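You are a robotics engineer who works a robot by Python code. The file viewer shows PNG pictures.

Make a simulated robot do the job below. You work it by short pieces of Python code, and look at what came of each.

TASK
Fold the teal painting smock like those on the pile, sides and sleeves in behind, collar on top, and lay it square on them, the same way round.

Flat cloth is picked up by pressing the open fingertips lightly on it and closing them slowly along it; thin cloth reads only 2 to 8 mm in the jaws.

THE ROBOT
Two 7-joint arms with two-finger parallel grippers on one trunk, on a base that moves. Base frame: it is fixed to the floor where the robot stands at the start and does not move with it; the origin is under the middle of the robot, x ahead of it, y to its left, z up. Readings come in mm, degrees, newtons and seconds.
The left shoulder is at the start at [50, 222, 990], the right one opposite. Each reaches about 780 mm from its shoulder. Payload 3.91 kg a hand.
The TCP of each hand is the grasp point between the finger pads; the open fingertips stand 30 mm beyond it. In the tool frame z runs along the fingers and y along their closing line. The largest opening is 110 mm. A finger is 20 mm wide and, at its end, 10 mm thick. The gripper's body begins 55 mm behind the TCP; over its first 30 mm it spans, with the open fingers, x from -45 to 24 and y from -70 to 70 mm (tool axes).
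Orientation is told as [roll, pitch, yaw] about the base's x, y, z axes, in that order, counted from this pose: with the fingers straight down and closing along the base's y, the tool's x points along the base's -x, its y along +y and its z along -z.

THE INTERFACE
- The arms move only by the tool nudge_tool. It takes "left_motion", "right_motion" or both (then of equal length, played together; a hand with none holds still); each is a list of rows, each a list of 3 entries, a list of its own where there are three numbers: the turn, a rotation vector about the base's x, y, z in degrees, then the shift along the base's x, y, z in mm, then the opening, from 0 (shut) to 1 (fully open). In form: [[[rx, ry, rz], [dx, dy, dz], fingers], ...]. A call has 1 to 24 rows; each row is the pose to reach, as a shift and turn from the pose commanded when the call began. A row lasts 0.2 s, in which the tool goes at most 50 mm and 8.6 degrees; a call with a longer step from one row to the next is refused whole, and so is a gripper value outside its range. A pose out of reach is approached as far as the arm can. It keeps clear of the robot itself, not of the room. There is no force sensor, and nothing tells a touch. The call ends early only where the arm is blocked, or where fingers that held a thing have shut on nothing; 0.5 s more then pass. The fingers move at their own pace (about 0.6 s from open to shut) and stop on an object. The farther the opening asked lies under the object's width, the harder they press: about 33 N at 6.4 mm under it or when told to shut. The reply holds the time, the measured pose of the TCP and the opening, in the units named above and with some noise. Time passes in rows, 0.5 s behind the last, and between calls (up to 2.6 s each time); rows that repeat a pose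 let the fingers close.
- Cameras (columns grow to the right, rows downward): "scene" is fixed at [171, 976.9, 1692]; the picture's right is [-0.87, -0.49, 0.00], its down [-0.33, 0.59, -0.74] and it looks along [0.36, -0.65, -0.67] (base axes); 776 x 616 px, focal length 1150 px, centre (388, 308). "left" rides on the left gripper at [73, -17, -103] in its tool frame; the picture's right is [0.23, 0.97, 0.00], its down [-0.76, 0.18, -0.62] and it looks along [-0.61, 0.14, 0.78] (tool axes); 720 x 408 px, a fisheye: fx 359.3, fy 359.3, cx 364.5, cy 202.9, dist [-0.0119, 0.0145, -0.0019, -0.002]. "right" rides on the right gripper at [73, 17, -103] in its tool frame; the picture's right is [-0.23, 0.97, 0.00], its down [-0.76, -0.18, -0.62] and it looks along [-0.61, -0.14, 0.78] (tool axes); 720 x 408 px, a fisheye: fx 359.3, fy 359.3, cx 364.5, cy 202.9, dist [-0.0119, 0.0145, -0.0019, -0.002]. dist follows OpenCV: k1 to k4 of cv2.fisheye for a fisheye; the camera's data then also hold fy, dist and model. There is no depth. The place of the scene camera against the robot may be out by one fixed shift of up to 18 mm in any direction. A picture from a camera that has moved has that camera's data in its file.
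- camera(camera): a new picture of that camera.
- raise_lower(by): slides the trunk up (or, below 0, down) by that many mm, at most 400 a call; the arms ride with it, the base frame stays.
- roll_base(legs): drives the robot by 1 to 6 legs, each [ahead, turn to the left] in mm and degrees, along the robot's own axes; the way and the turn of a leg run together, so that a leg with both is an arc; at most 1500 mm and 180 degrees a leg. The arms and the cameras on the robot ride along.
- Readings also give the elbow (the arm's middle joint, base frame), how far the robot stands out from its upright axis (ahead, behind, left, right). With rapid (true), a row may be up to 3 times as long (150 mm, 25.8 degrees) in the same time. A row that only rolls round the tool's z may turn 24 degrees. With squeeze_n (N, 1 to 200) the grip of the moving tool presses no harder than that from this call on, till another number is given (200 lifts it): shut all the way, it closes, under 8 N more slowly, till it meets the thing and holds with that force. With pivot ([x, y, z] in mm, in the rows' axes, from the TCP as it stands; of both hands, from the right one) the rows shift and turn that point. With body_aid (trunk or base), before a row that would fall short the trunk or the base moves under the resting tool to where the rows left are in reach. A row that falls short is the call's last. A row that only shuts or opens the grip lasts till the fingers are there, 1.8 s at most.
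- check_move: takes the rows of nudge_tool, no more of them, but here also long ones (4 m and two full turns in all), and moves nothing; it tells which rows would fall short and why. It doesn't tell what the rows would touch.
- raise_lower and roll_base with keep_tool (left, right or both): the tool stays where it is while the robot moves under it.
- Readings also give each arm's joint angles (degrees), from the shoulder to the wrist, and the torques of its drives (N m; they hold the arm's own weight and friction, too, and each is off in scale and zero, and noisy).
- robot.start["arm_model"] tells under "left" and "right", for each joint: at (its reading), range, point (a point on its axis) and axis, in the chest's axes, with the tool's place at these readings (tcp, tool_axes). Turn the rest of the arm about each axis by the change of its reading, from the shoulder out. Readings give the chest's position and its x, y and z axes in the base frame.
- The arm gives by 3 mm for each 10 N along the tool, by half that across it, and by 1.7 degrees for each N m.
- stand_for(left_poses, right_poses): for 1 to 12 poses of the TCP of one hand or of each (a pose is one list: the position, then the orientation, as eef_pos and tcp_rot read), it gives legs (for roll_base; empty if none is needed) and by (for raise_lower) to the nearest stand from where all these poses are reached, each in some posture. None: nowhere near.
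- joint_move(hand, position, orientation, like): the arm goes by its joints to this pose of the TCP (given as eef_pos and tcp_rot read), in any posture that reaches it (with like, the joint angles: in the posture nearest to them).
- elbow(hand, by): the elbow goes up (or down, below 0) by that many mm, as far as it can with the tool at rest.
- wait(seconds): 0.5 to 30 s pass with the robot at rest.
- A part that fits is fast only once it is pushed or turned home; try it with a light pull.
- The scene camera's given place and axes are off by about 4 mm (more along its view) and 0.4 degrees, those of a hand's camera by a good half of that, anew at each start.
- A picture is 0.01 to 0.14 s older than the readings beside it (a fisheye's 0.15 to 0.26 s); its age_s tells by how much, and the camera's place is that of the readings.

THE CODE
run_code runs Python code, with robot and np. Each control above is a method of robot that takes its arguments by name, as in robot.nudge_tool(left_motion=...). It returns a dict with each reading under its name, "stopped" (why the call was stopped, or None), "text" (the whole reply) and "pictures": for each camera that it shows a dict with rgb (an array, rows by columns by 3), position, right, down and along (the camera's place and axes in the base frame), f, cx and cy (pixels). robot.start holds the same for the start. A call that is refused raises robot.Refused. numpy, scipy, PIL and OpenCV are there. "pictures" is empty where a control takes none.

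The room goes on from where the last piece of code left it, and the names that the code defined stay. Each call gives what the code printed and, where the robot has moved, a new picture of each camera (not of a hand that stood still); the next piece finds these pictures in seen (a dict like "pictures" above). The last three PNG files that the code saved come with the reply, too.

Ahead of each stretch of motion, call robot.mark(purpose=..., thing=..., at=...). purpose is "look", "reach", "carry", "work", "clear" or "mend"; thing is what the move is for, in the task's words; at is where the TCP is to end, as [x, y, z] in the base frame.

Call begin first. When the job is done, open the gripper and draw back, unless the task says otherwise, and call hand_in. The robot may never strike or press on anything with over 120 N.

Request:
begin()

```text
The code runs in /workdir/runs/start0.
t: 0.0
left_eef_pos: [306.3, 409.4, 1016.2]
left_tcp_rot: [-0.1, -0.1, 0.1]
left_finger_gap: 110.0
left_joint angles: [12.8, 116.9, 10.0, 106.1, 122.8, -103.3, 19.5]
left_joint torques: [1.99, 13.26, 5.21, -2.47, 0.27, -0.04, -0.03]
left_elbow: [39.0, 486.0, 1129.0]
right_eef_pos: [402.6, 25.8, 1033.4]
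right_tcp_rot: [0.0, 0.0, 0.0]
right_finger_gap: 110.0
right_joint angles: [129.1, 5.8, -98.2, 74.6, -51.5, 97.0, -111.7]
right_joint torques: [8.26, 2.42, 3.83, -4.21, -0.03, -0.03, 0.0]
right_elbow: [283.0, -233.0, 1176.0]
trunk travel left (down, up): [-232.0, 250.0]
robot x, y, heading: [-2.1, 1.0, 0.2]
stands out: [450.0, 290.0, 560.0, 300.0]
chest position: [0.0, -0.0, 990.1]
chest axes: [[1.0, 0.0, 0.0], [0.0, 1.0, 0.0], [0.0, 0.0, 1.0]]
at 0 s; pictures: scene, right, left
```

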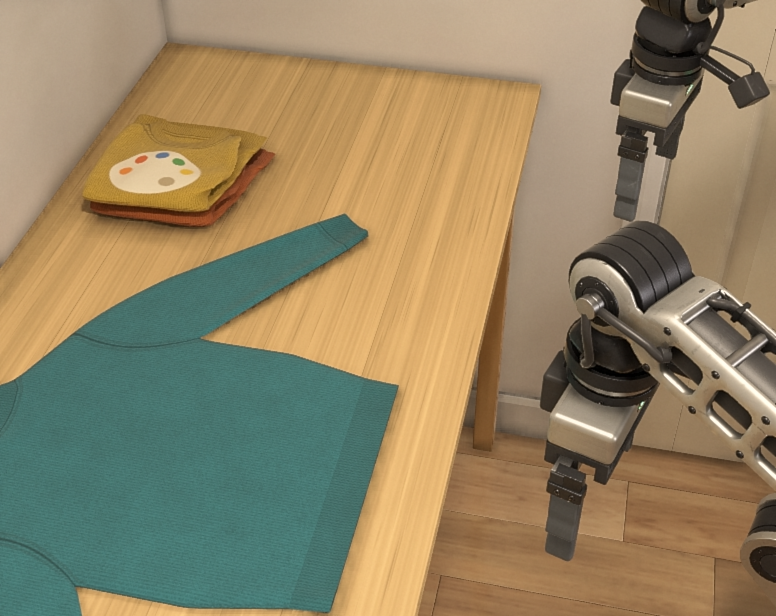

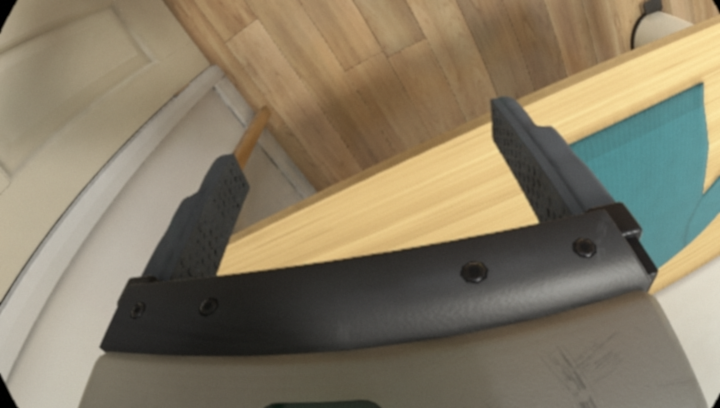

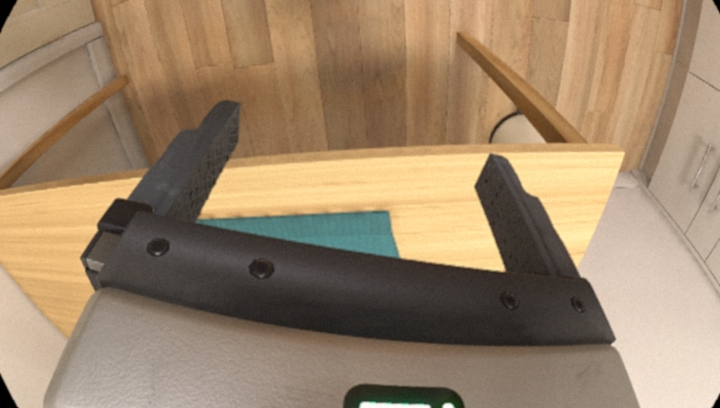

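```python
import pprint
from PIL import Image
s=robot.start
print(s.keys())
pprint.pprint({k:v for k,v in s.items() if k not in('pictures','text')})
for k,p in s['pictures'].items():
    print(k,{a:b for a,b in p.items() if a!='rgb'})
im=Image.fromarray(s['pictures']['scene']['rgb'])
im.crop((60,90,300,250)).resize((1440,960),Image.LANCZOS).save('pile.png')
im.resize((1552,1232),Image.LANCZOS).save('scene0.png')
```

```text
dict_keys(['stopped', 'text', 't', 'left_eef_pos', 'left_tcp_rot', 'left_finger_gap', 'left_joint angles', 'left_joint torques', 'left_elbow', 'right_eef_pos', 'right_tcp_rot', 'right_finger_gap', 'right_joint angles', 'right_joint torques', 'right_elbow', 'trunk travel left (down, up)', 'robot x, y, heading', 'stands out', 'chest position', 'chest axes', 'pictures', 'arm_model'])
{'arm_model': {'left': {'at': [12.84,
                               116.94,
                               9.95,
                               106.14,
                               122.83,
                               -103.32,
                               19.47],
                        'axis': [[0.0, -1.0, 0.0],
                                 [0.975, 0.0, 0.2222],
                                 [0.1007, -0.8915, -0.4417],
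                                 [0.3636, 0.4462, -0.8177],
                                 [-0.9176, 0.3231, -0.2317],
                                 [-0.3323, -0.9432, 0.0005],
                                 [-0.0011, 0.001, 1.0]],
                        'point': [[50.0, 157.8, 0.0],
                                  [50.0, 222.2, 0.0],
                                  [41.0, 301.8, 39.4],
                                  [38.6, 486.0, 138.8],
                                  [126.3, 472.9, 170.7],
                                  [306.0, 409.6, 216.1],
                                  [306.1, 409.6, 161.1]],
                        'range': [[-66.0, 170.0],
                                  [-23.0, 147.0],
                                  [-147.0, 147.0],
                                  [2.0, 144.0],
                                  [-164.0, 164.0],
                                  [-115.0, 115.0],
                                  [-172.0, 172.0]],
                        'slides': [False,
                                   False,
                                   False,
                                   False,
                                   False,
                                   False,
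                                   False],
                        'tcp': [306.3, 409.4, 26.1],
                        'tool_axes': [[-1.0, -0.0011, -0.0011],
                                      [-0.0011, 1.0, -0.001],
                                      [0.0011, -0.001, -1.0]]},
               'right': {'at': [129.1,
                                5.83,
                                -98.15,
                                74.57,
                                -51.49,
                                96.98,
                                -111.68],
                         'axis': [[0.0, -1.0, 0.0],
                                  [0.6307, 0.0, -0.776],
                                  [0.772, -0.1016, 0.6275],
                                  [-0.6132, 0.141, 0.7772],
                                  [0.3668, 0.9223, 0.122],
                                  [-0.9293, 0.3694, 0.0009],
                                  [-0.0007, 0.0008, -1.0]],
                         'point': [[50.0, -157.8, 0.0],
                                   [50.0, -222.2, 0.0],
                                   [118.9, -231.3, 56.0],
                                   [283.1, -232.8, 185.8],
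                                   [330.9, -155.0, 209.4],
                                   [402.7, 25.7, 233.3],
                                   [402.7, 25.7, 178.3]],
                         'range': [[-66.0, 170.0],
                                   [-23.0, 147.0],
                                   [-147.0, 147.0],
                                   [2.0, 144.0],
                                   [-164.0, 164.0],
                                   [-115.0, 115.0],
                                   [-172.0, 172.0]],
                         'slides': [False,
                                    False,
                                    False,
                                    False,
                                    False,
                                    False,
                                    False],
                         'tcp': [402.6, 25.8, 43.3],
                         'tool_axes': [[-1.0, 0.0, 0.0007],
                                       [0.0, 1.0, 0.0008],
                                       [-0.0007, 0.0008, -1.0]]}},
 'chest axes': [[1.0, 0.0, 0.0], [0.0, 1.0, 0.0], [0.0, 0.0, 1.0]],
 'chest position': [0.0, -0.0, 990.1],
 'left_eef_pos': [306.3, 409.4, 1016.2],
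 'left_elbow': [39.0, 486.0, 1129.0],
 'left_finger_gap': 110.0,
 'left_joint angles': [12.8, 116.9, 10.0, 106.1, 122.8, -103.3, 19.5],
 'left_joint torques': [1.99, 13.26, 5.21, -2.47, 0.27, -0.04, -0.03],
 'left_tcp_rot': [-0.1, -0.1, 0.1],
 'right_eef_pos': [402.6, 25.8, 1033.4],
 'right_elbow': [283.0, -233.0, 1176.0],
 'right_finger_gap': 110.0,
 'right_joint angles': [129.1, 5.8, -98.2, 74.6, -51.5, 97.0, -111.7],
 'right_joint torques': [8.26, 2.42, 3.83, -4.21, -0.03, -0.03, 0.0],
 'right_tcp_rot': [0.0, 0.0, 0.0],
 'robot x, y, heading': [-2.1, 1.0, 0.2],
 'stands out': [450.0, 290.0, 560.0, 300.0],
 'stopped': None,
 't': 0.0,
 'trunk travel left (down, up)': [-232.0, 250.0]}
scene {'position': array([ 171. ,  976.9, 1692. ]), 'right': array([-0.8726, -0.4884,  0.    ]), 'down': array([-0.328,  0.586, -0.741]), 'along': array([ 0.3619, -0.6466, -0.6715]), 'f': 1149.5, 'cx': 388.0, 'cy': 308.0, 'age_s': 0.044}
right {'position': array([ 331.5,   41.7, 1136.4]), 'right': array([0.2275, 0.9737, 0.0013]), 'down': array([ 0.7608, -0.1786,  0.6238]), 'along': array([ 0.6078, -0.141 , -0.7815]), 'f': 359.3, 'cx': 364.5, 'cy': 202.9, 'fy': 359.3, 'dist': array([-0.0119,  0.0145, -0.0019, -0.002 ]), 'model': 'fisheye', 'age_s': 0.233}
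left {'position': array([ 233.1,  393.4, 1119.2]), 'right': array([-0.2276,  0.9737, -0.0014]), 'down': array([0.7597, 0.1785, 0.6253]), 'along': array([ 0.6091,  0.1413, -0.7804]), 'f': 359.3, 'cx': 364.5, 'cy': 202.9, 'fy': 359.3, 'dist': array([-0.0119,  0.0145, -0.0019, -0.002 ]), 'model': 'fisheye', 'age_s': 0.186}
at 0 s; pictures: pile.png, scene0.png
```

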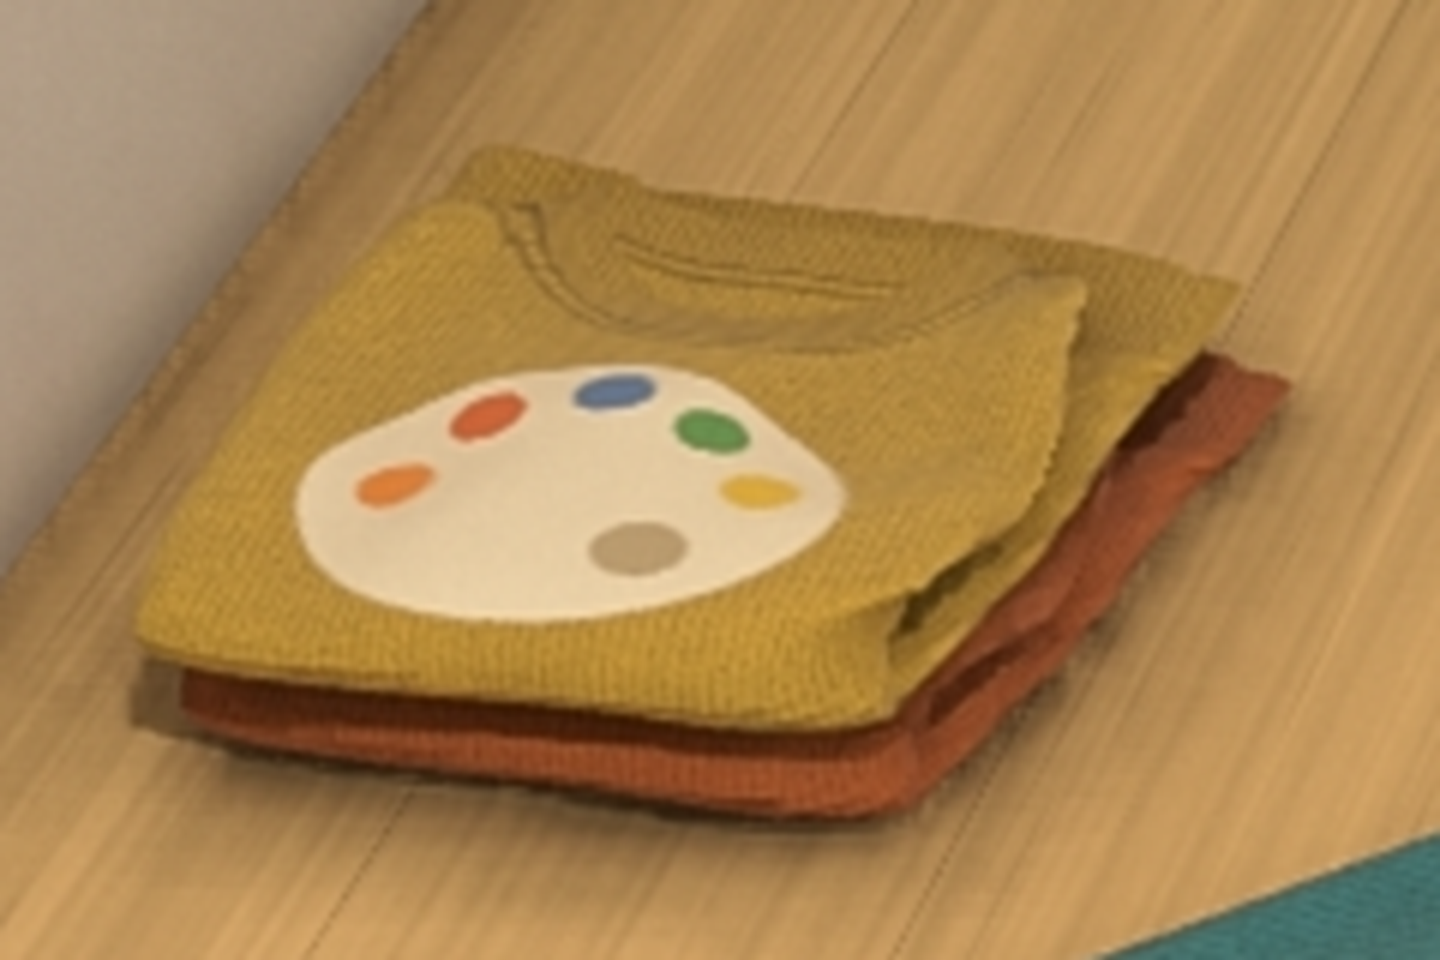

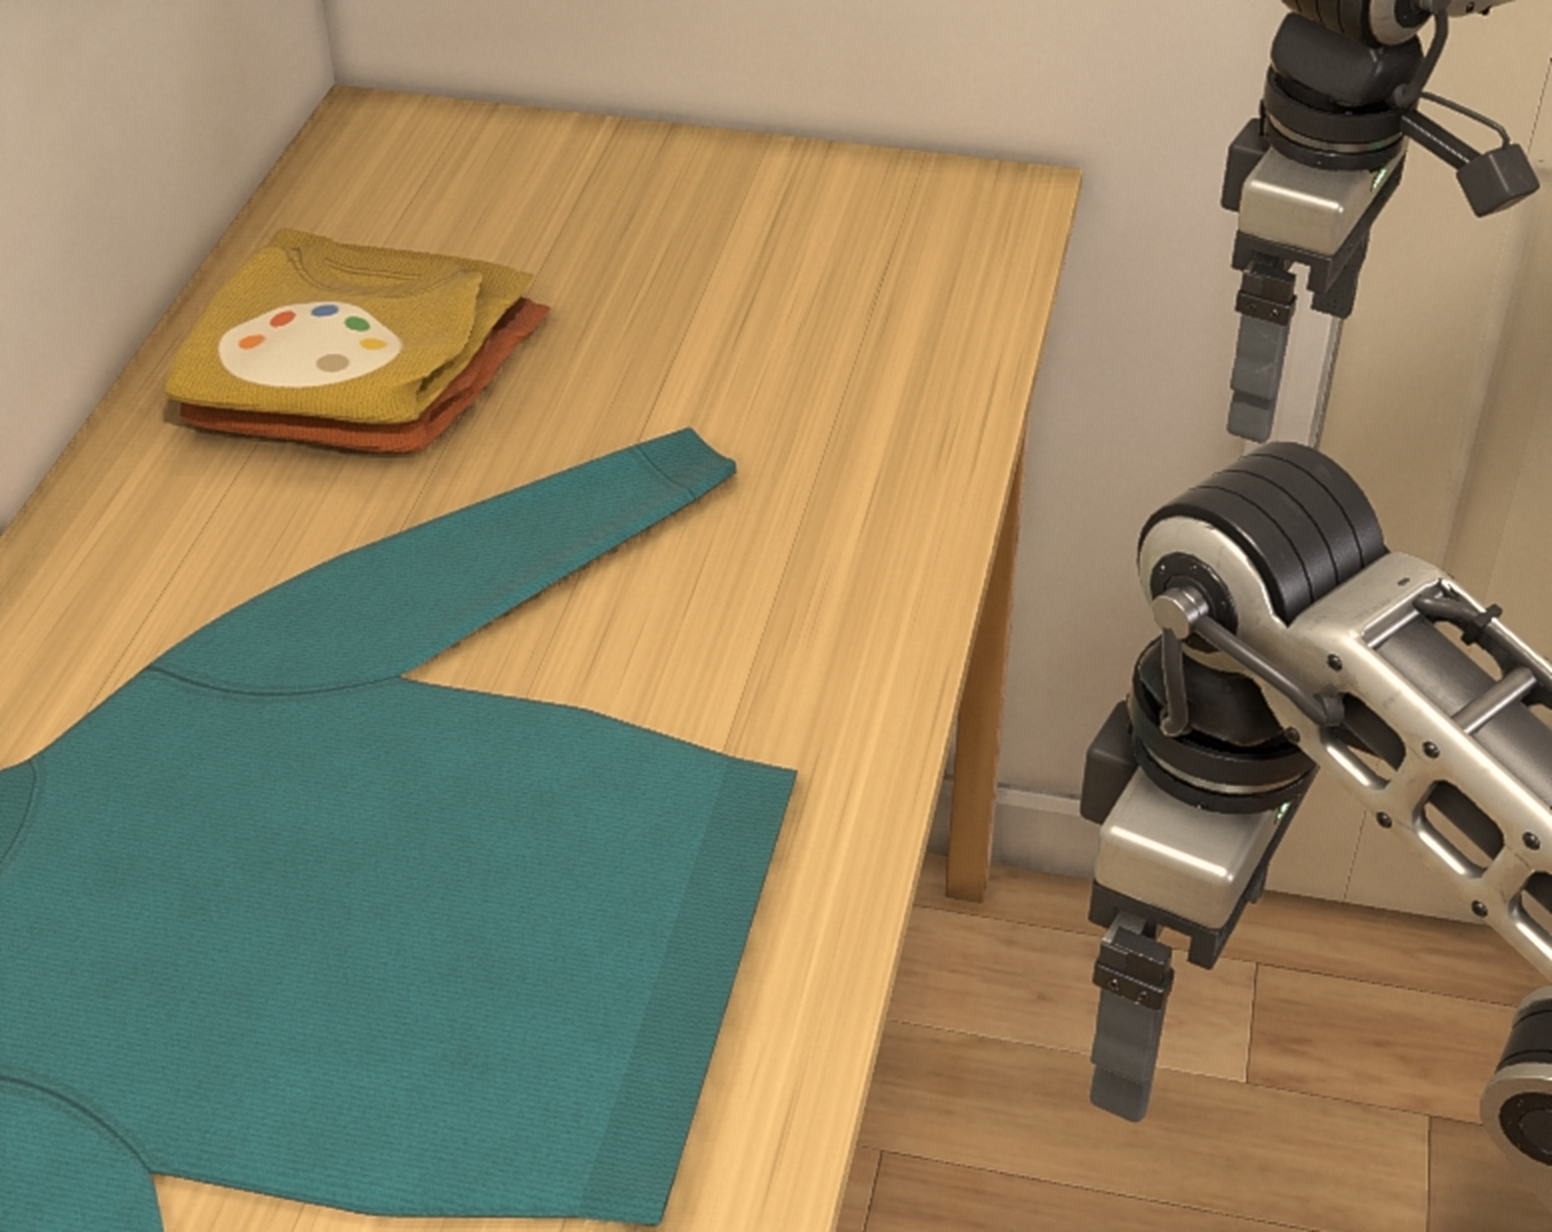

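```python
import cv2
from scipy.spatial.transform import Rotation as Rot
def ray(p,u,v):
    if p.get('model')=='fisheye':
        K=np.array([[p['f'],0,p['cx']],[0,p['fy'],p['cy']],[0,0,1.]])
        x,y=cv2.fisheye.undistortPoints(np.array([[[u,v]]],float),K,np.array(p['dist'],float))[0,0]
    else:
        x,y=(u-p['cx'])/p['f'],(v-p['cy'])/p['f']
    d=x*np.array(p['right'])+y*np.array(p['down'])+np.array(p['along'])
    return np.array(p['position'],float),d/np.linalg.norm(d)
def onz(p,u,v,z):
    o,d=ray(p,u,v); return o+d*(z-o[2])/d[2]
def proj(p,P):
    P=np.asarray(P,float); Q=P-np.array(p['position'])
    x=Q@np.array(p['right']);y=Q@np.array(p['down']);z=Q@np.array(p['along'])
    if p.get('model')=='fisheye':
        r=np.hypot(x,y);th=np.arctan2(r,z);k=p['dist']
        td=th*(1+k[0]*th**2+k[1]*th**4+k[2]*th**6+k[3]*th**8)
        td=np.where(th>1.5,9,td)
        return np.stack([p['cx']+p['f']*td*x/(r+1e-9),p['cy']+p['fy']*td*y/(r+1e-9)],-1)
    return np.stack([p['cx']+p['f']*x/z,p['cy']+p['f']*y/z],-1)
def tri(*obs):
    A=np.zeros((3,3));b=np.zeros(3);R=[]
    for p,u,v in obs:
        o,d=ray(p,u,v);M=np.eye(3)-np.outer(d,d);A+=M;b+=M@o;R.append((o,M))
    X=np.linalg.solve(A,b)
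    return X.round(1),[round(np.linalg.norm(M@(X-o)),1) for o,M in R]
S0=s['pictures']['scene'];L0=s['pictures']['left'];R0=s['pictures']['right']
Image.fromarray(L0['rgb']).resize((1800,1020),Image.LANCZOS).save('l.png')
Image.fromarray(R0['rgb']).resize((1800,1020),Image.LANCZOS).save('r.png')
print(tri((S0,331,611.5),(L0,388.5,211)))
print(tri((S0,331,611.5),(R0,702,83)))
print(tri((L0,388.5,211),(R0,702,83)))
print(tri((S0,331,611.5),(L0,388.5,211),(R0,702,83)))
```

```text
(array([504.7, 486.1, 780.4]), [np.float64(1.3), np.float64(1.3)])
(array([506.7, 485. , 780.3]), [np.float64(0.7), np.float64(0.7)])
(array([507.6, 487.9, 777.1]), [np.float64(1.4), np.float64(1.4)])
(array([506.1, 485.9, 779.6]), [np.float64(0.9), np.float64(2.0), np.float64(1.6)])
at 0 s; pictures: l.png, r.png
```

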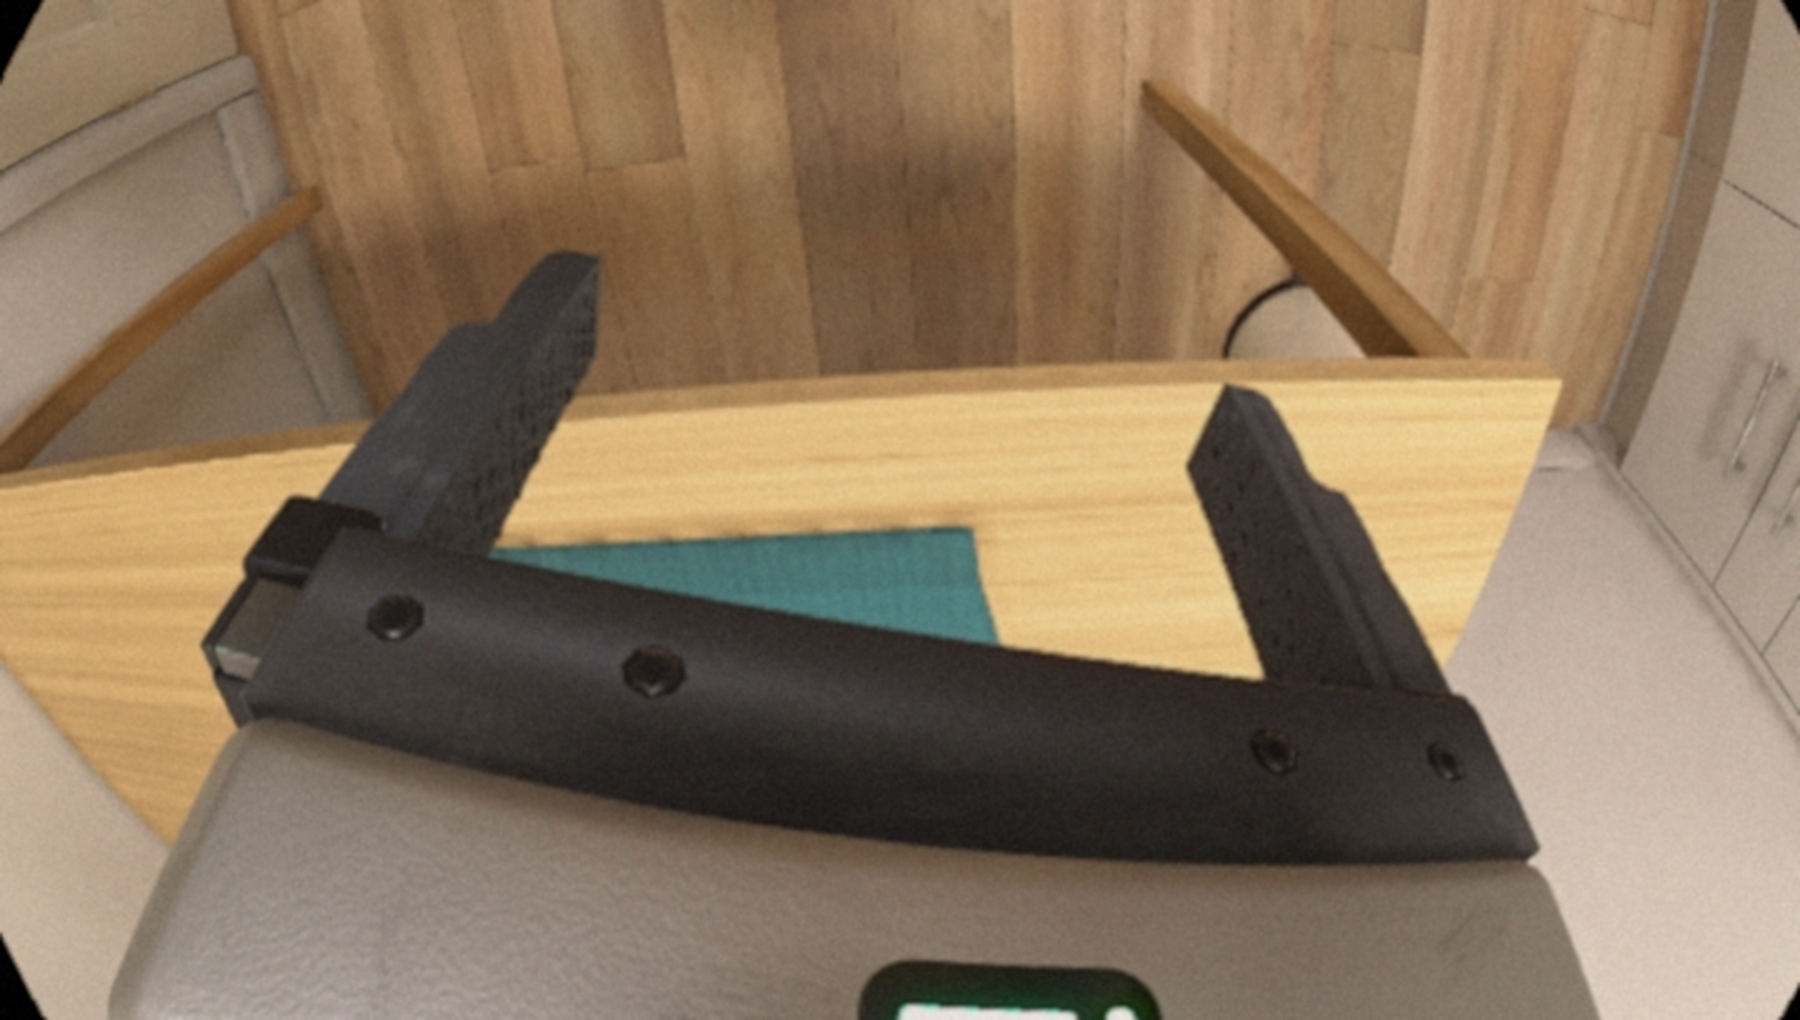

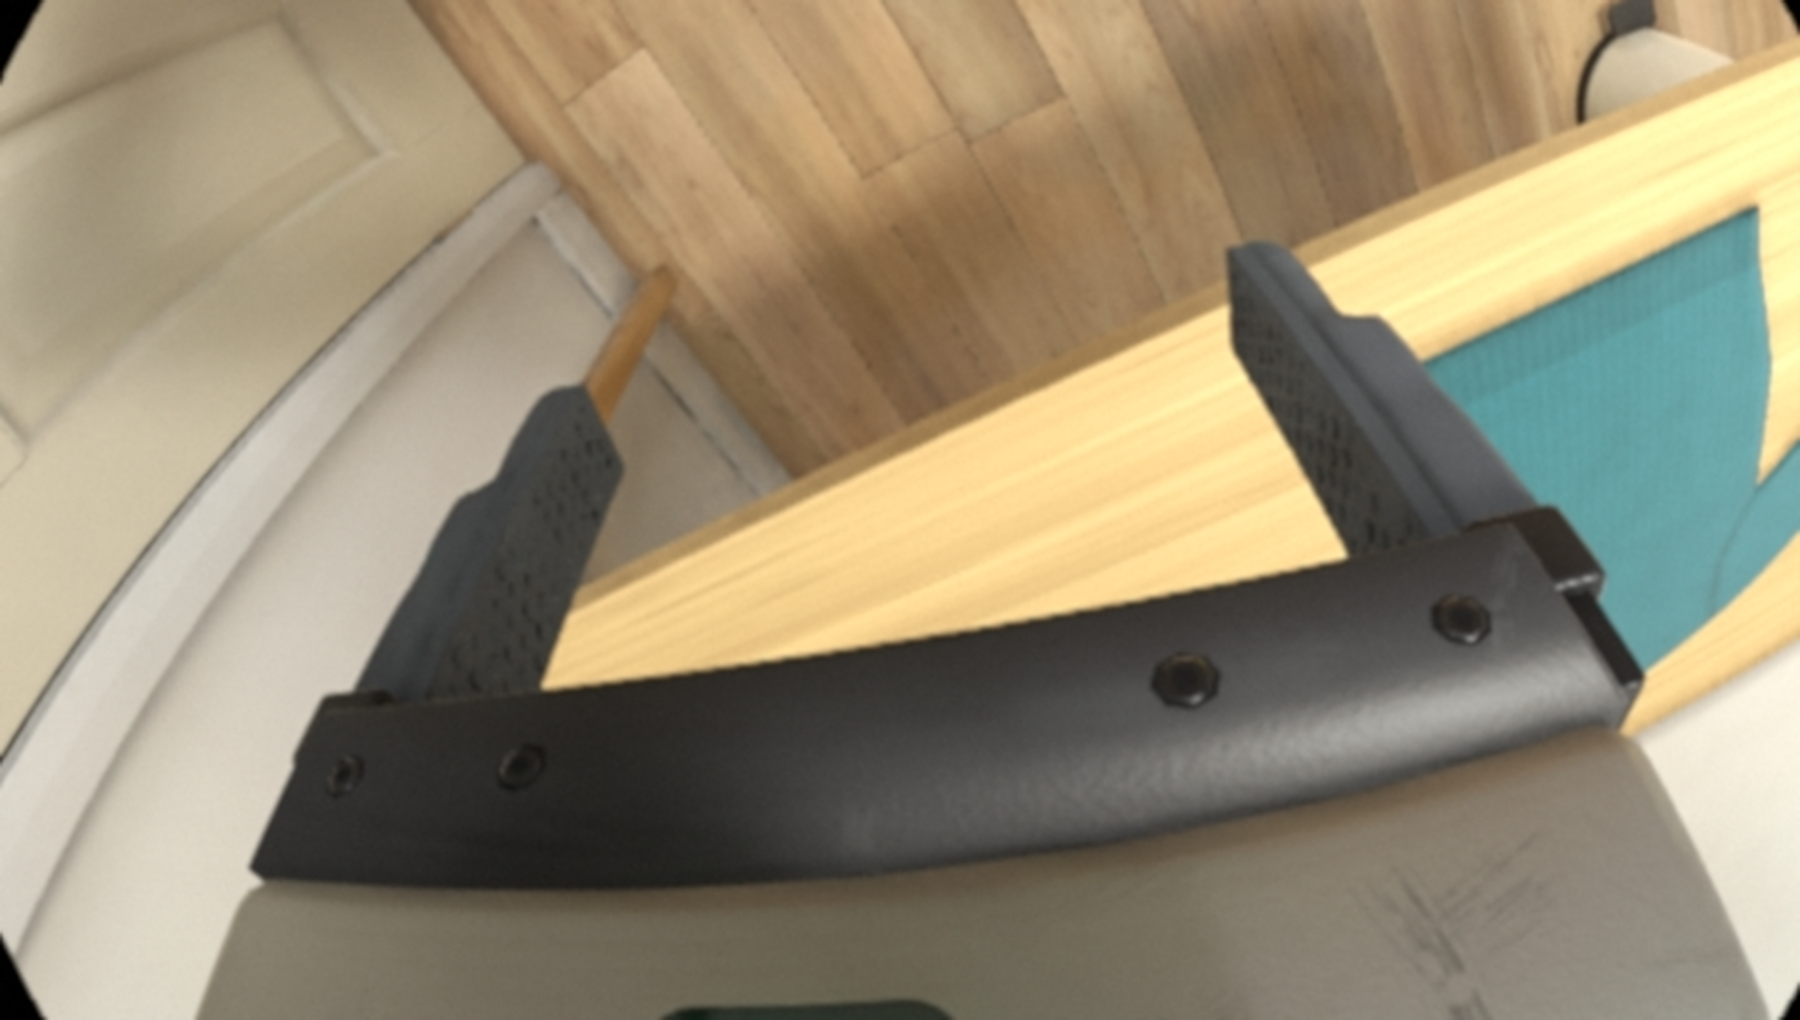

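```python
from PIL import ImageDraw
def ortho(p,z=778,x0=350,x1=1150,y0=-800,y1=1100,sc=0.8,grid=100,name=None):
    # up = +x, left = +y
    H=int((x1-x0)*sc);W=int((y1-y0)*sc)
    xs=x1-(np.arange(H)+.5)/sc; ys=y1-(np.arange(W)+.5)/sc
    X,Y=np.meshgrid(xs,ys,indexing='ij')
    uv=proj(p,np.stack([X,Y,np.full_like(X,z)],-1)).astype(np.float32)
    o=cv2.remap(np.ascontiguousarray(p['rgb']),uv[...,0],uv[...,1],cv2.INTER_CUBIC)
    im=Image.fromarray(o);d=ImageDraw.Draw(im,'RGBA')
    if grid:
        for x in range(int(np.ceil(x0/grid))*grid,int(x1)+1,grid):
            r=(x1-x)*sc;d.line([(0,r),(W,r)],fill=(255,255,255,80));d.text((2,r-11),str(x),fill=(255,0,0,255))
        for y in range(int(np.ceil(y0/grid))*grid,int(y1)+1,grid):
            c=(y1-y)*sc;d.line([(c,0),(c,H)],fill=(255,255,255,80));d.text((c+2,2),str(y),fill=(255,0,0,255))
    if name: im.save(name)
    return im
ortho(S0,name='o1.png',x0=300,x1=1200)
ortho(L0,name='o2.png',x0=300,x1=1200)
ortho(R0,name='o3.png',x0=300,x1=1200)
for n,uv in dict(hemL=(331,611.5),hemR=(398,385),pitR=(201,339),pitL=(76,586),shR=(76,333),neckR=(18,378),cuffR1=(346,214),cuffR2=(368,234),tc1=(540,85),tc2=(168,43),te=(418,615),tb=(0,267),sideR=(294,355),sideL=(190,607)).items():
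    print(n,onz(S0,*uv,779).round())
print('pile')
for z in (779,800,820):
  print(z,[onz(S0,u/6+60,v/6+90,z).round()[:2] for u,v in [(140,640),(890,715),(1240,285),(480,148),(185,715),(900,810),(1290,385),(1085,280)]])
```

```text
hemL [506. 485. 779.]
hemR [592. 203. 779.]
pitR [825. 249. 779.]
pitL [728. 577. 779.]
shR [957. 311. 779.]
neckR [964. 399. 779.]
cuffR1 [800. -34. 779.]
cuffR2 [754. -12. 779.]
tc1 [ 708. -450.  779.]
tc2 [1273. -278.  779.]
te [435. 449. 779.]
tb [1117.  265.  779.]
sideR [717. 219. 779.]
sideL [622. 544. 779.]
pile
779 [array([1122.,  103.]), array([962.,  45.]), array([ 988., -132.]), array([1182.,  -91.]), array([1096.,  120.]), array([940.,  71.]), array([ 955., -103.]), array([1021., -116.])]
800 [array([1101.,  123.]), array([944.,  66.]), array([ 969., -106.]), array([1158.,  -67.]), array([1075.,  139.]), array([923.,  92.]), array([937., -78.]), array([1002.,  -91.])]
820 [array([1080.,  142.]), array([926.,  86.]), array([951., -82.]), array([1136.,  -43.]), array([1054.,  158.]), array([906., 112.]), array([920., -55.]), array([983., -67.])]
at 0 s; pictures: o1.png, o2.png, o3.png
```

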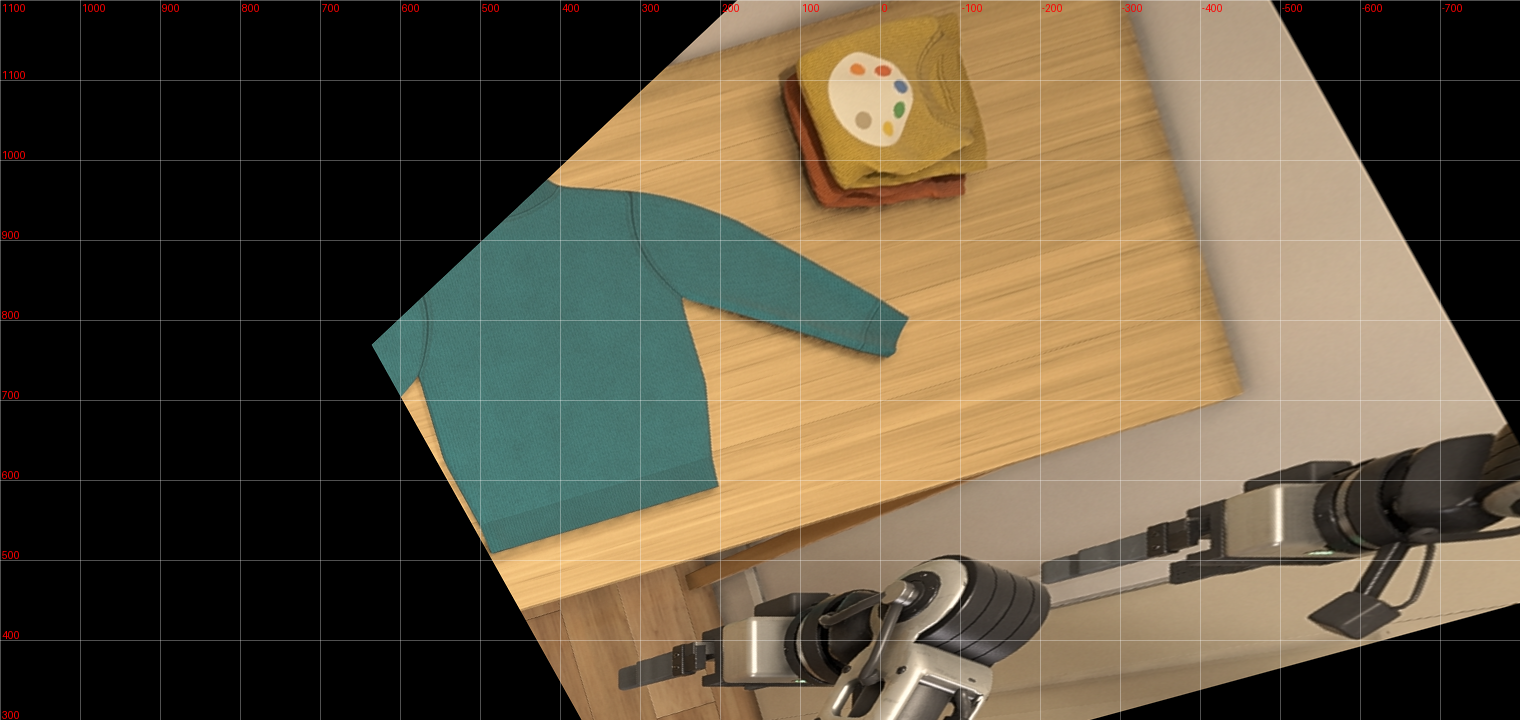

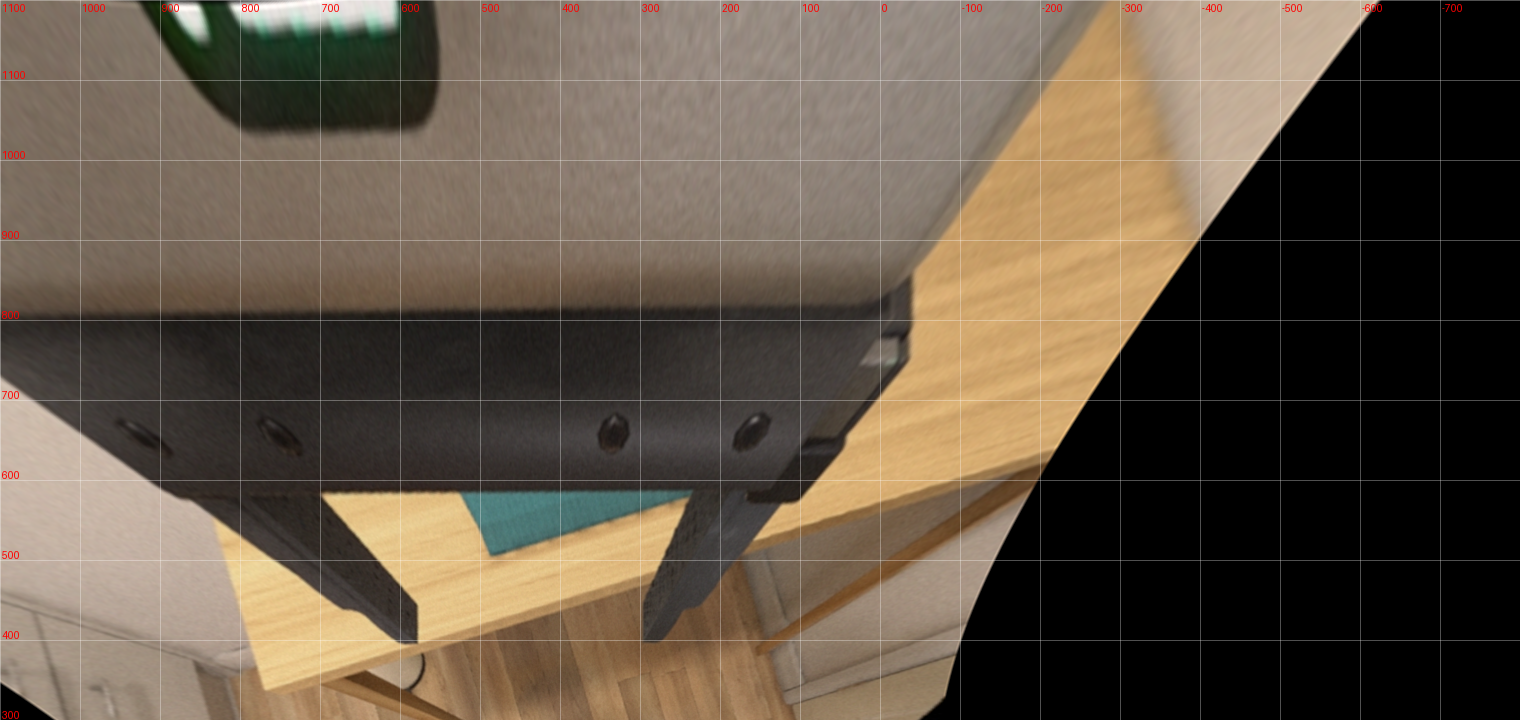

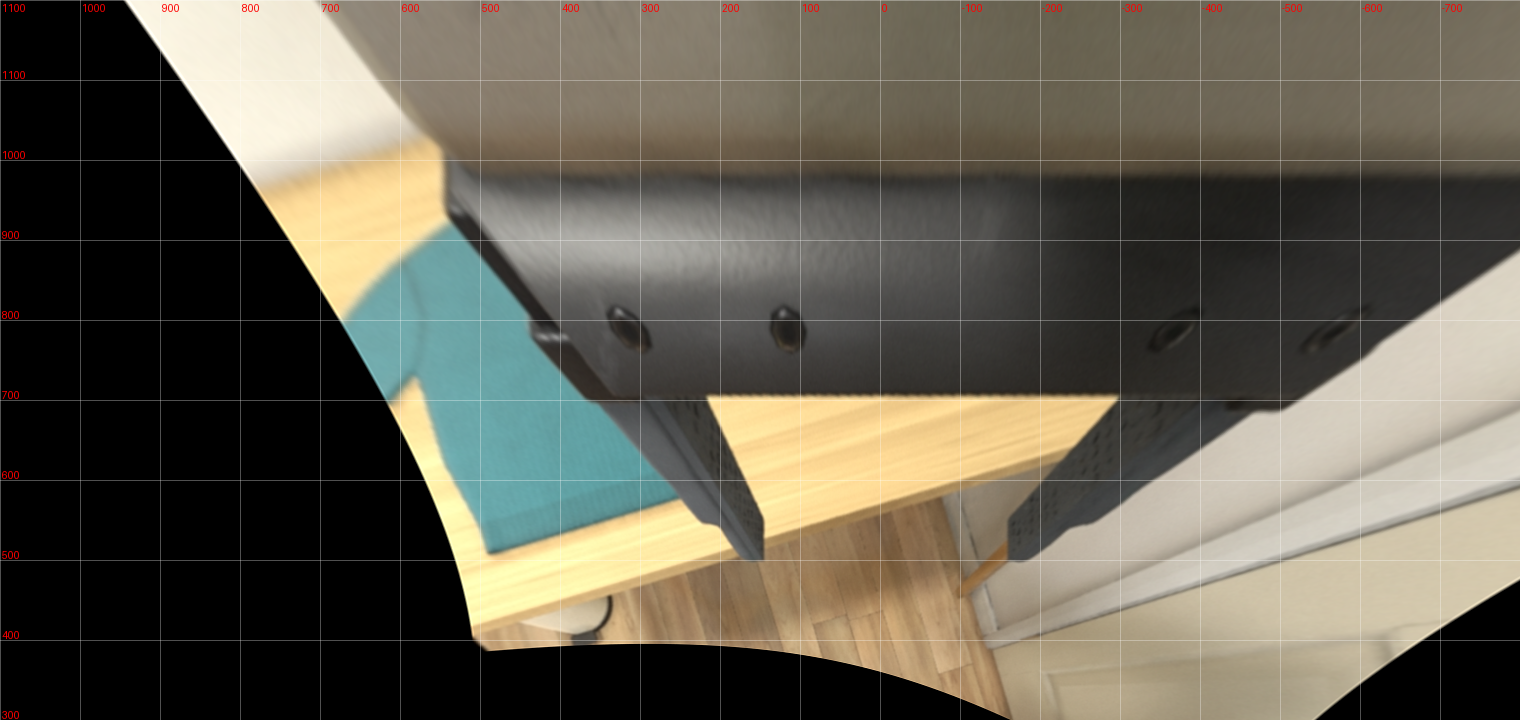

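```python
TH=np.radians(16.95); eA=np.array([np.cos(TH),np.sin(TH),0]); eB=np.array([-np.sin(TH),np.cos(TH),0]); eZ=np.array([0,0,1.])
RT=np.stack([eA,eB,eZ],1)
O=np.array([549.,344.,0])   # hem centre
def W(a,b,z): return O+a*eA+b*eB+z*eZ
def T(P): return (np.asarray(P,float)-O)@RT
def orth(p,z=779,a0=-150,a1=560,b0=-650,b1=500,sc=1.3,grid=50,name=None,pts=None):
    H=int((a1-a0)*sc);Wd=int((b1-b0)*sc)
    As=a1-(np.arange(H)+.5)/sc; Bs=b1-(np.arange(Wd)+.5)/sc
    A,B=np.meshgrid(As,Bs,indexing='ij')
    P=O+A[...,None]*eA+B[...,None]*eB+z*eZ
    uv=proj(p,P).astype(np.float32)
    o=cv2.remap(np.ascontiguousarray(p['rgb']),uv[...,0],uv[...,1],cv2.INTER_CUBIC)
    im=Image.fromarray(o);d=ImageDraw.Draw(im,'RGBA')
    if grid:
        for x in range(int(np.ceil(a0/grid))*grid,int(a1)+1,grid):
            r=(a1-x)*sc;d.line([(0,r),(Wd,r)],fill=(255,255,255,60));d.text((2,r-11),str(x),fill=(255,0,0,255))
        for y in range(int(np.ceil(b0/grid))*grid,int(b1)+1,grid):
            c=(b1-y)*sc;d.line([(c,0),(c,H)],fill=(255,255,255,60));d.text((c+2,2),str(y),fill=(255,0,0,255))
    for q in (pts or []):
        r=(a1-q[0])*sc;c=(b1-q[1])*sc;d.ellipse([c-3,r-3,c+3,r+3],fill=(255,0,255,255))
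    if name: im.save(name)
    return im
orth(S0,name='o1.png')
orth(S0,z=810,a0=220,a1=520,b0=-620,b1=-300,sc=3.5,name='o2.png')
print('robot',T([0,0,0]))
print('bin',T(onz(L0,492,142,0)),T(onz(L0,520,113,0)),T(onz(R0,633,45,0)),T(onz(R0,652,5,0)))
print('legL',T(onz(L0,460,35,0)),'legR',T(onz(S0,483,449,0)),T(onz(R0,264,107,0)))
print('corners',T(onz(L0,624,152,777)),T(onz(S0,540,85,777)),T(onz(S0,168,43,777)))
for a in (300,400,450,500,560,650):
    r=robot.stand_for(left_poses=[list(W(a,80,810))+[0,0,17]],right_poses=[list(W(a,-80,810))+[0,0,17]])
    print(a,r['text'])
```

```text
robot [-625.439933   -169.00263375    0.        ]
bin [350.41532467 566.53406636   0.        ] [231.35502541 661.6393618    0.        ] [340.33093621 566.97394139   0.        ] [214.88230055 702.26728636   0.        ]
legL [-46.16917555 421.61015048   0.        ] legR [-4.52578700e+01 -7.51629938e+02 -2.27373675e-13] [ -56.28009906 -767.85094576    0.        ]
corners [-77.88289555 468.3893647  777.        ] [ -79.6364593  -809.16875041  777.        ] [ 513.04566094 -809.58871024  777.        ]
300 legs: [[0.0, 38.7], [480.2, 0.0], [0.0, -23.7]]
by: -100.0
400 legs: None
by: None
450 legs: None
by: None
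500 legs: None
by: None
560 legs: None
by: None
650 legs: None
by: None
at 0 s; pictures: scene, o1.png, o2.png
```

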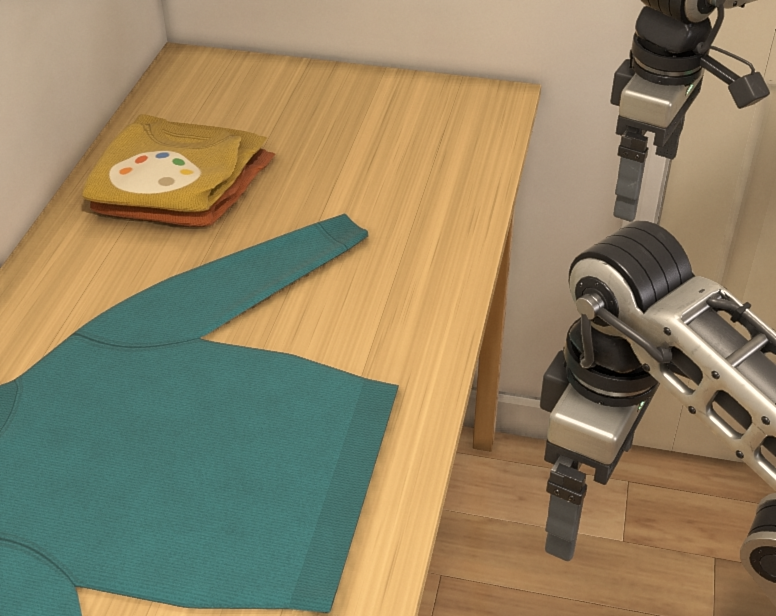

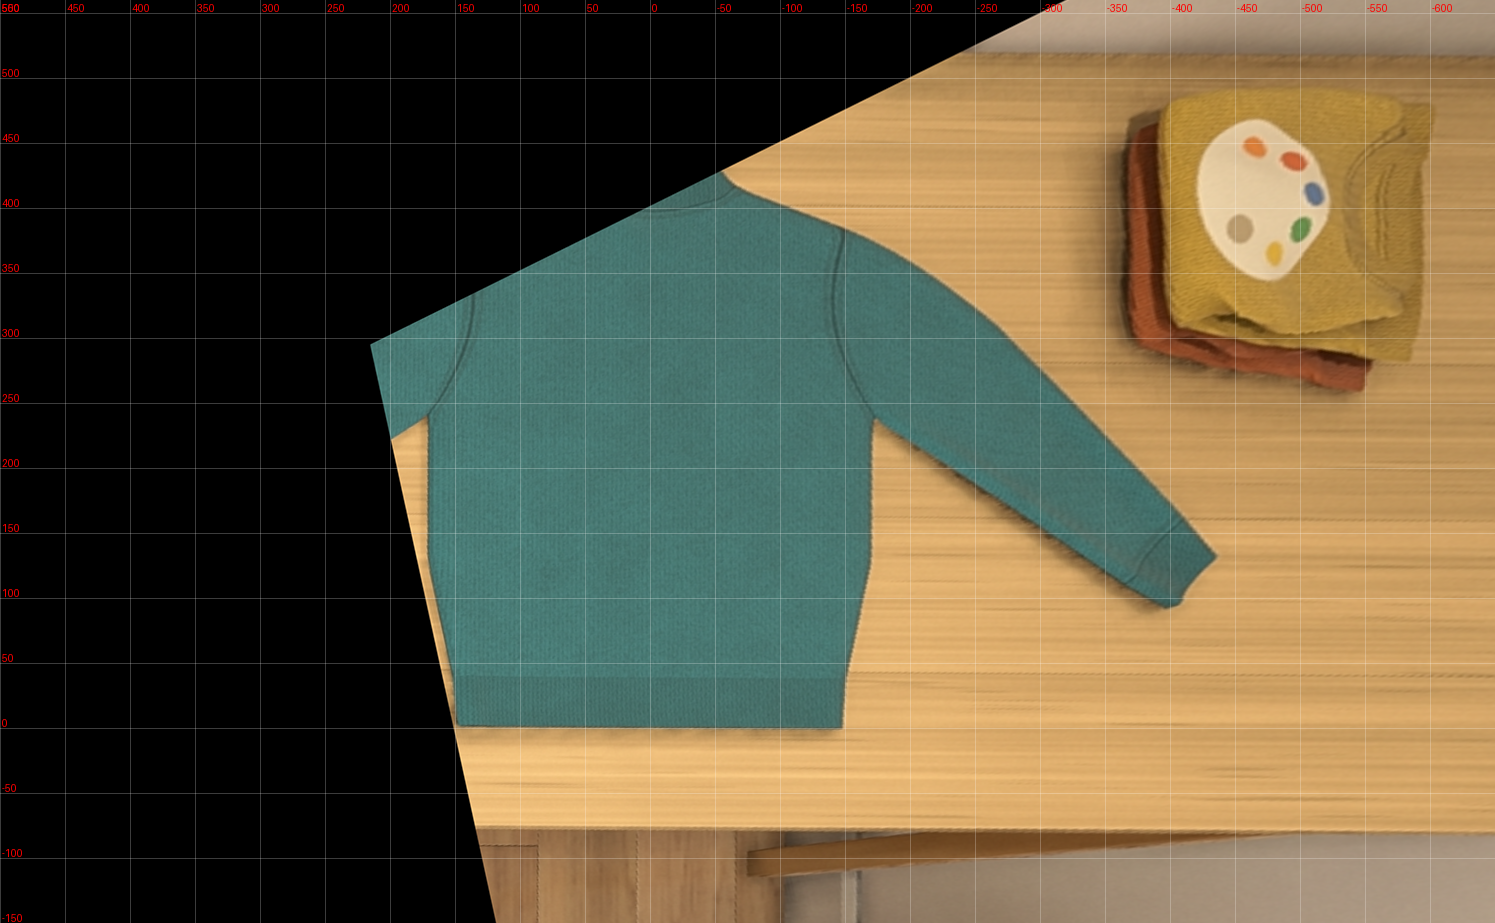

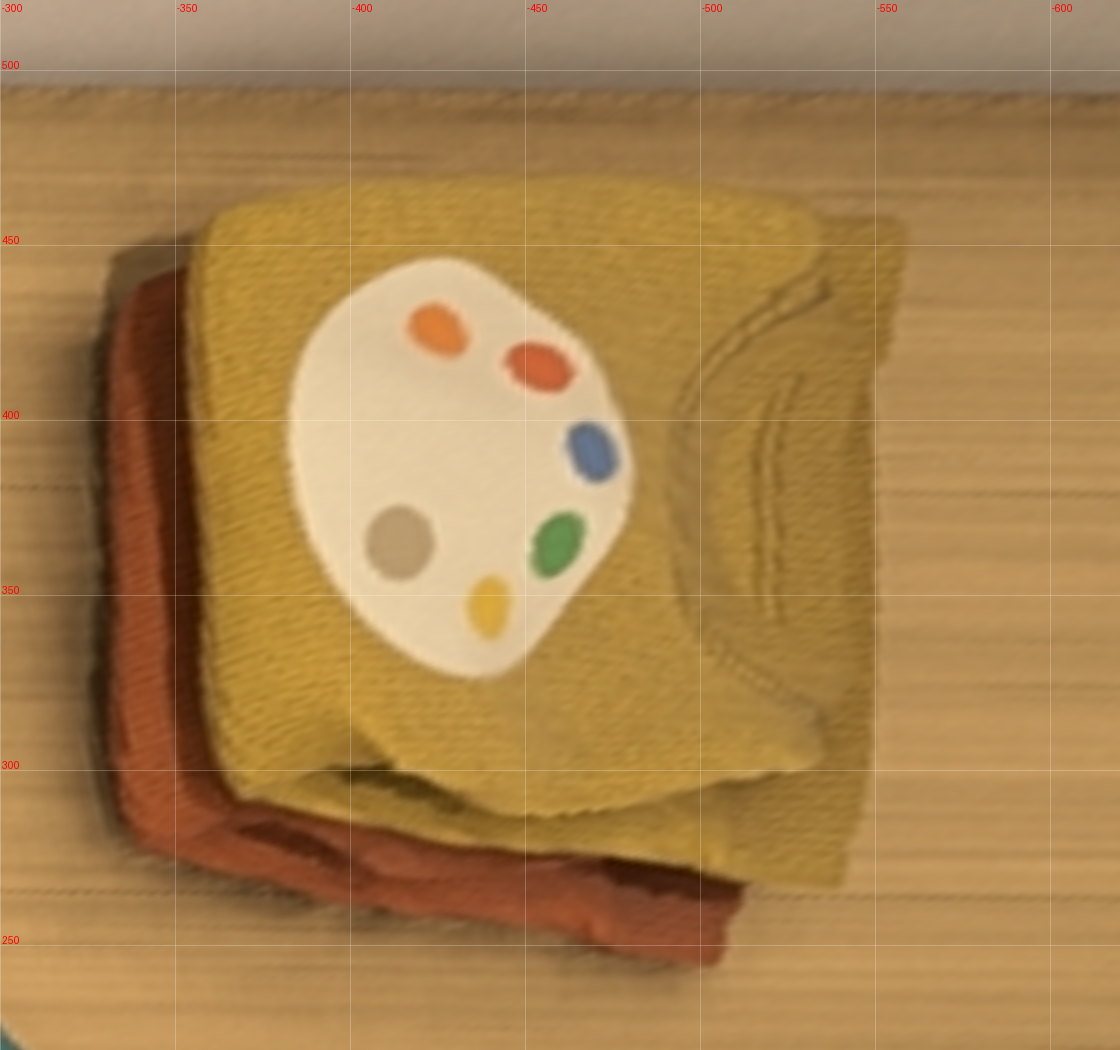

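```python
def endpose(legs,x=-2.1,y=1.0,h=0.2):
    for d,t in legs:
        if abs(t)<1e-6: x+=d*np.cos(np.radians(h));y+=d*np.sin(np.radians(h))
        else:
            r=d/np.radians(t); x+=r*(np.sin(np.radians(h+t))-np.sin(np.radians(h))); y+=-r*(np.cos(np.radians(h+t))-np.cos(np.radians(h)))
        h+=t
    return x,y,h
def sf(**k):
    r=robot.stand_for(**k)
    if r['legs'] is None: return None
    x,y,h=endpose(r['legs']); return T([x,y,0])[:2].round(),round(h-17,1),r['by'],r['legs']
for a in (200,250,300,330,360):
    print(a,sf(left_poses=[list(W(a,80,810))+[0,0,17]],right_poses=[list(W(a,-80,810))+[0,0,17]]))
for a in (300,350,400,450,500):
    print('pile',a,sf(left_poses=[list(W(a,-220,810))+[0,0,17]],right_poses=[list(W(a,-380,810))+[0,0,17]]))
for x in (-500,-700,-900,-1100):
    print('back',x,sf(left_poses=[[x,-80,810,0,0,180]],right_poses=[[x,80,810,0,0,180]]))
```

```text
200 (array([-275.,  -38.]), -1.8, 0.0, [[0.0, 36.9], [375.0, 0.0], [0.0, -21.9]])
250 (array([-203.,  -60.]), -1.8, 0.0, [[0.0, 31.0], [437.3, 0.0], [0.0, -16.0]])
300 (array([-182.,   12.]), -1.8, -100.0, [[0.0, 38.7], [480.2, 0.0], [0.0, -23.7]])
330 (array([-182.,   12.]), -1.8, -100.0, [[0.0, 38.7], [480.2, 0.0], [0.0, -23.7]])
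360 (array([-182.,   12.]), -1.8, -100.0, [[0.0, 38.7], [480.2, 0.0], [0.0, -23.7]])
pile 300 (array([-196., -297.]), -1.8, -100.0, [[450.0, 0.0], [0.0, 15.0]])
pile 350 (array([-175., -225.]), -16.8, -100.0, [[0.0, 9.5], [456.2, 0.0], [0.0, -9.5]])
pile 400 None
pile 450 None
pile 500 None
back -500 (array([-843., -103.]), -16.8, 100.0, [[-225.0, 0.0]])
back -700 (array([-1036.,    34.]), -1.8, 100.0, [[0.0, -9.5], [-456.2, 0.0], [0.0, 24.5]])
back -900 (array([-1274.,    27.]), -16.8, 100.0, [[-675.0, 0.0]])
back -1100 (array([-1417.,    70.]), -16.8, 100.0, [[-825.0, 0.0]])
at 0 s; pictures: scene
```

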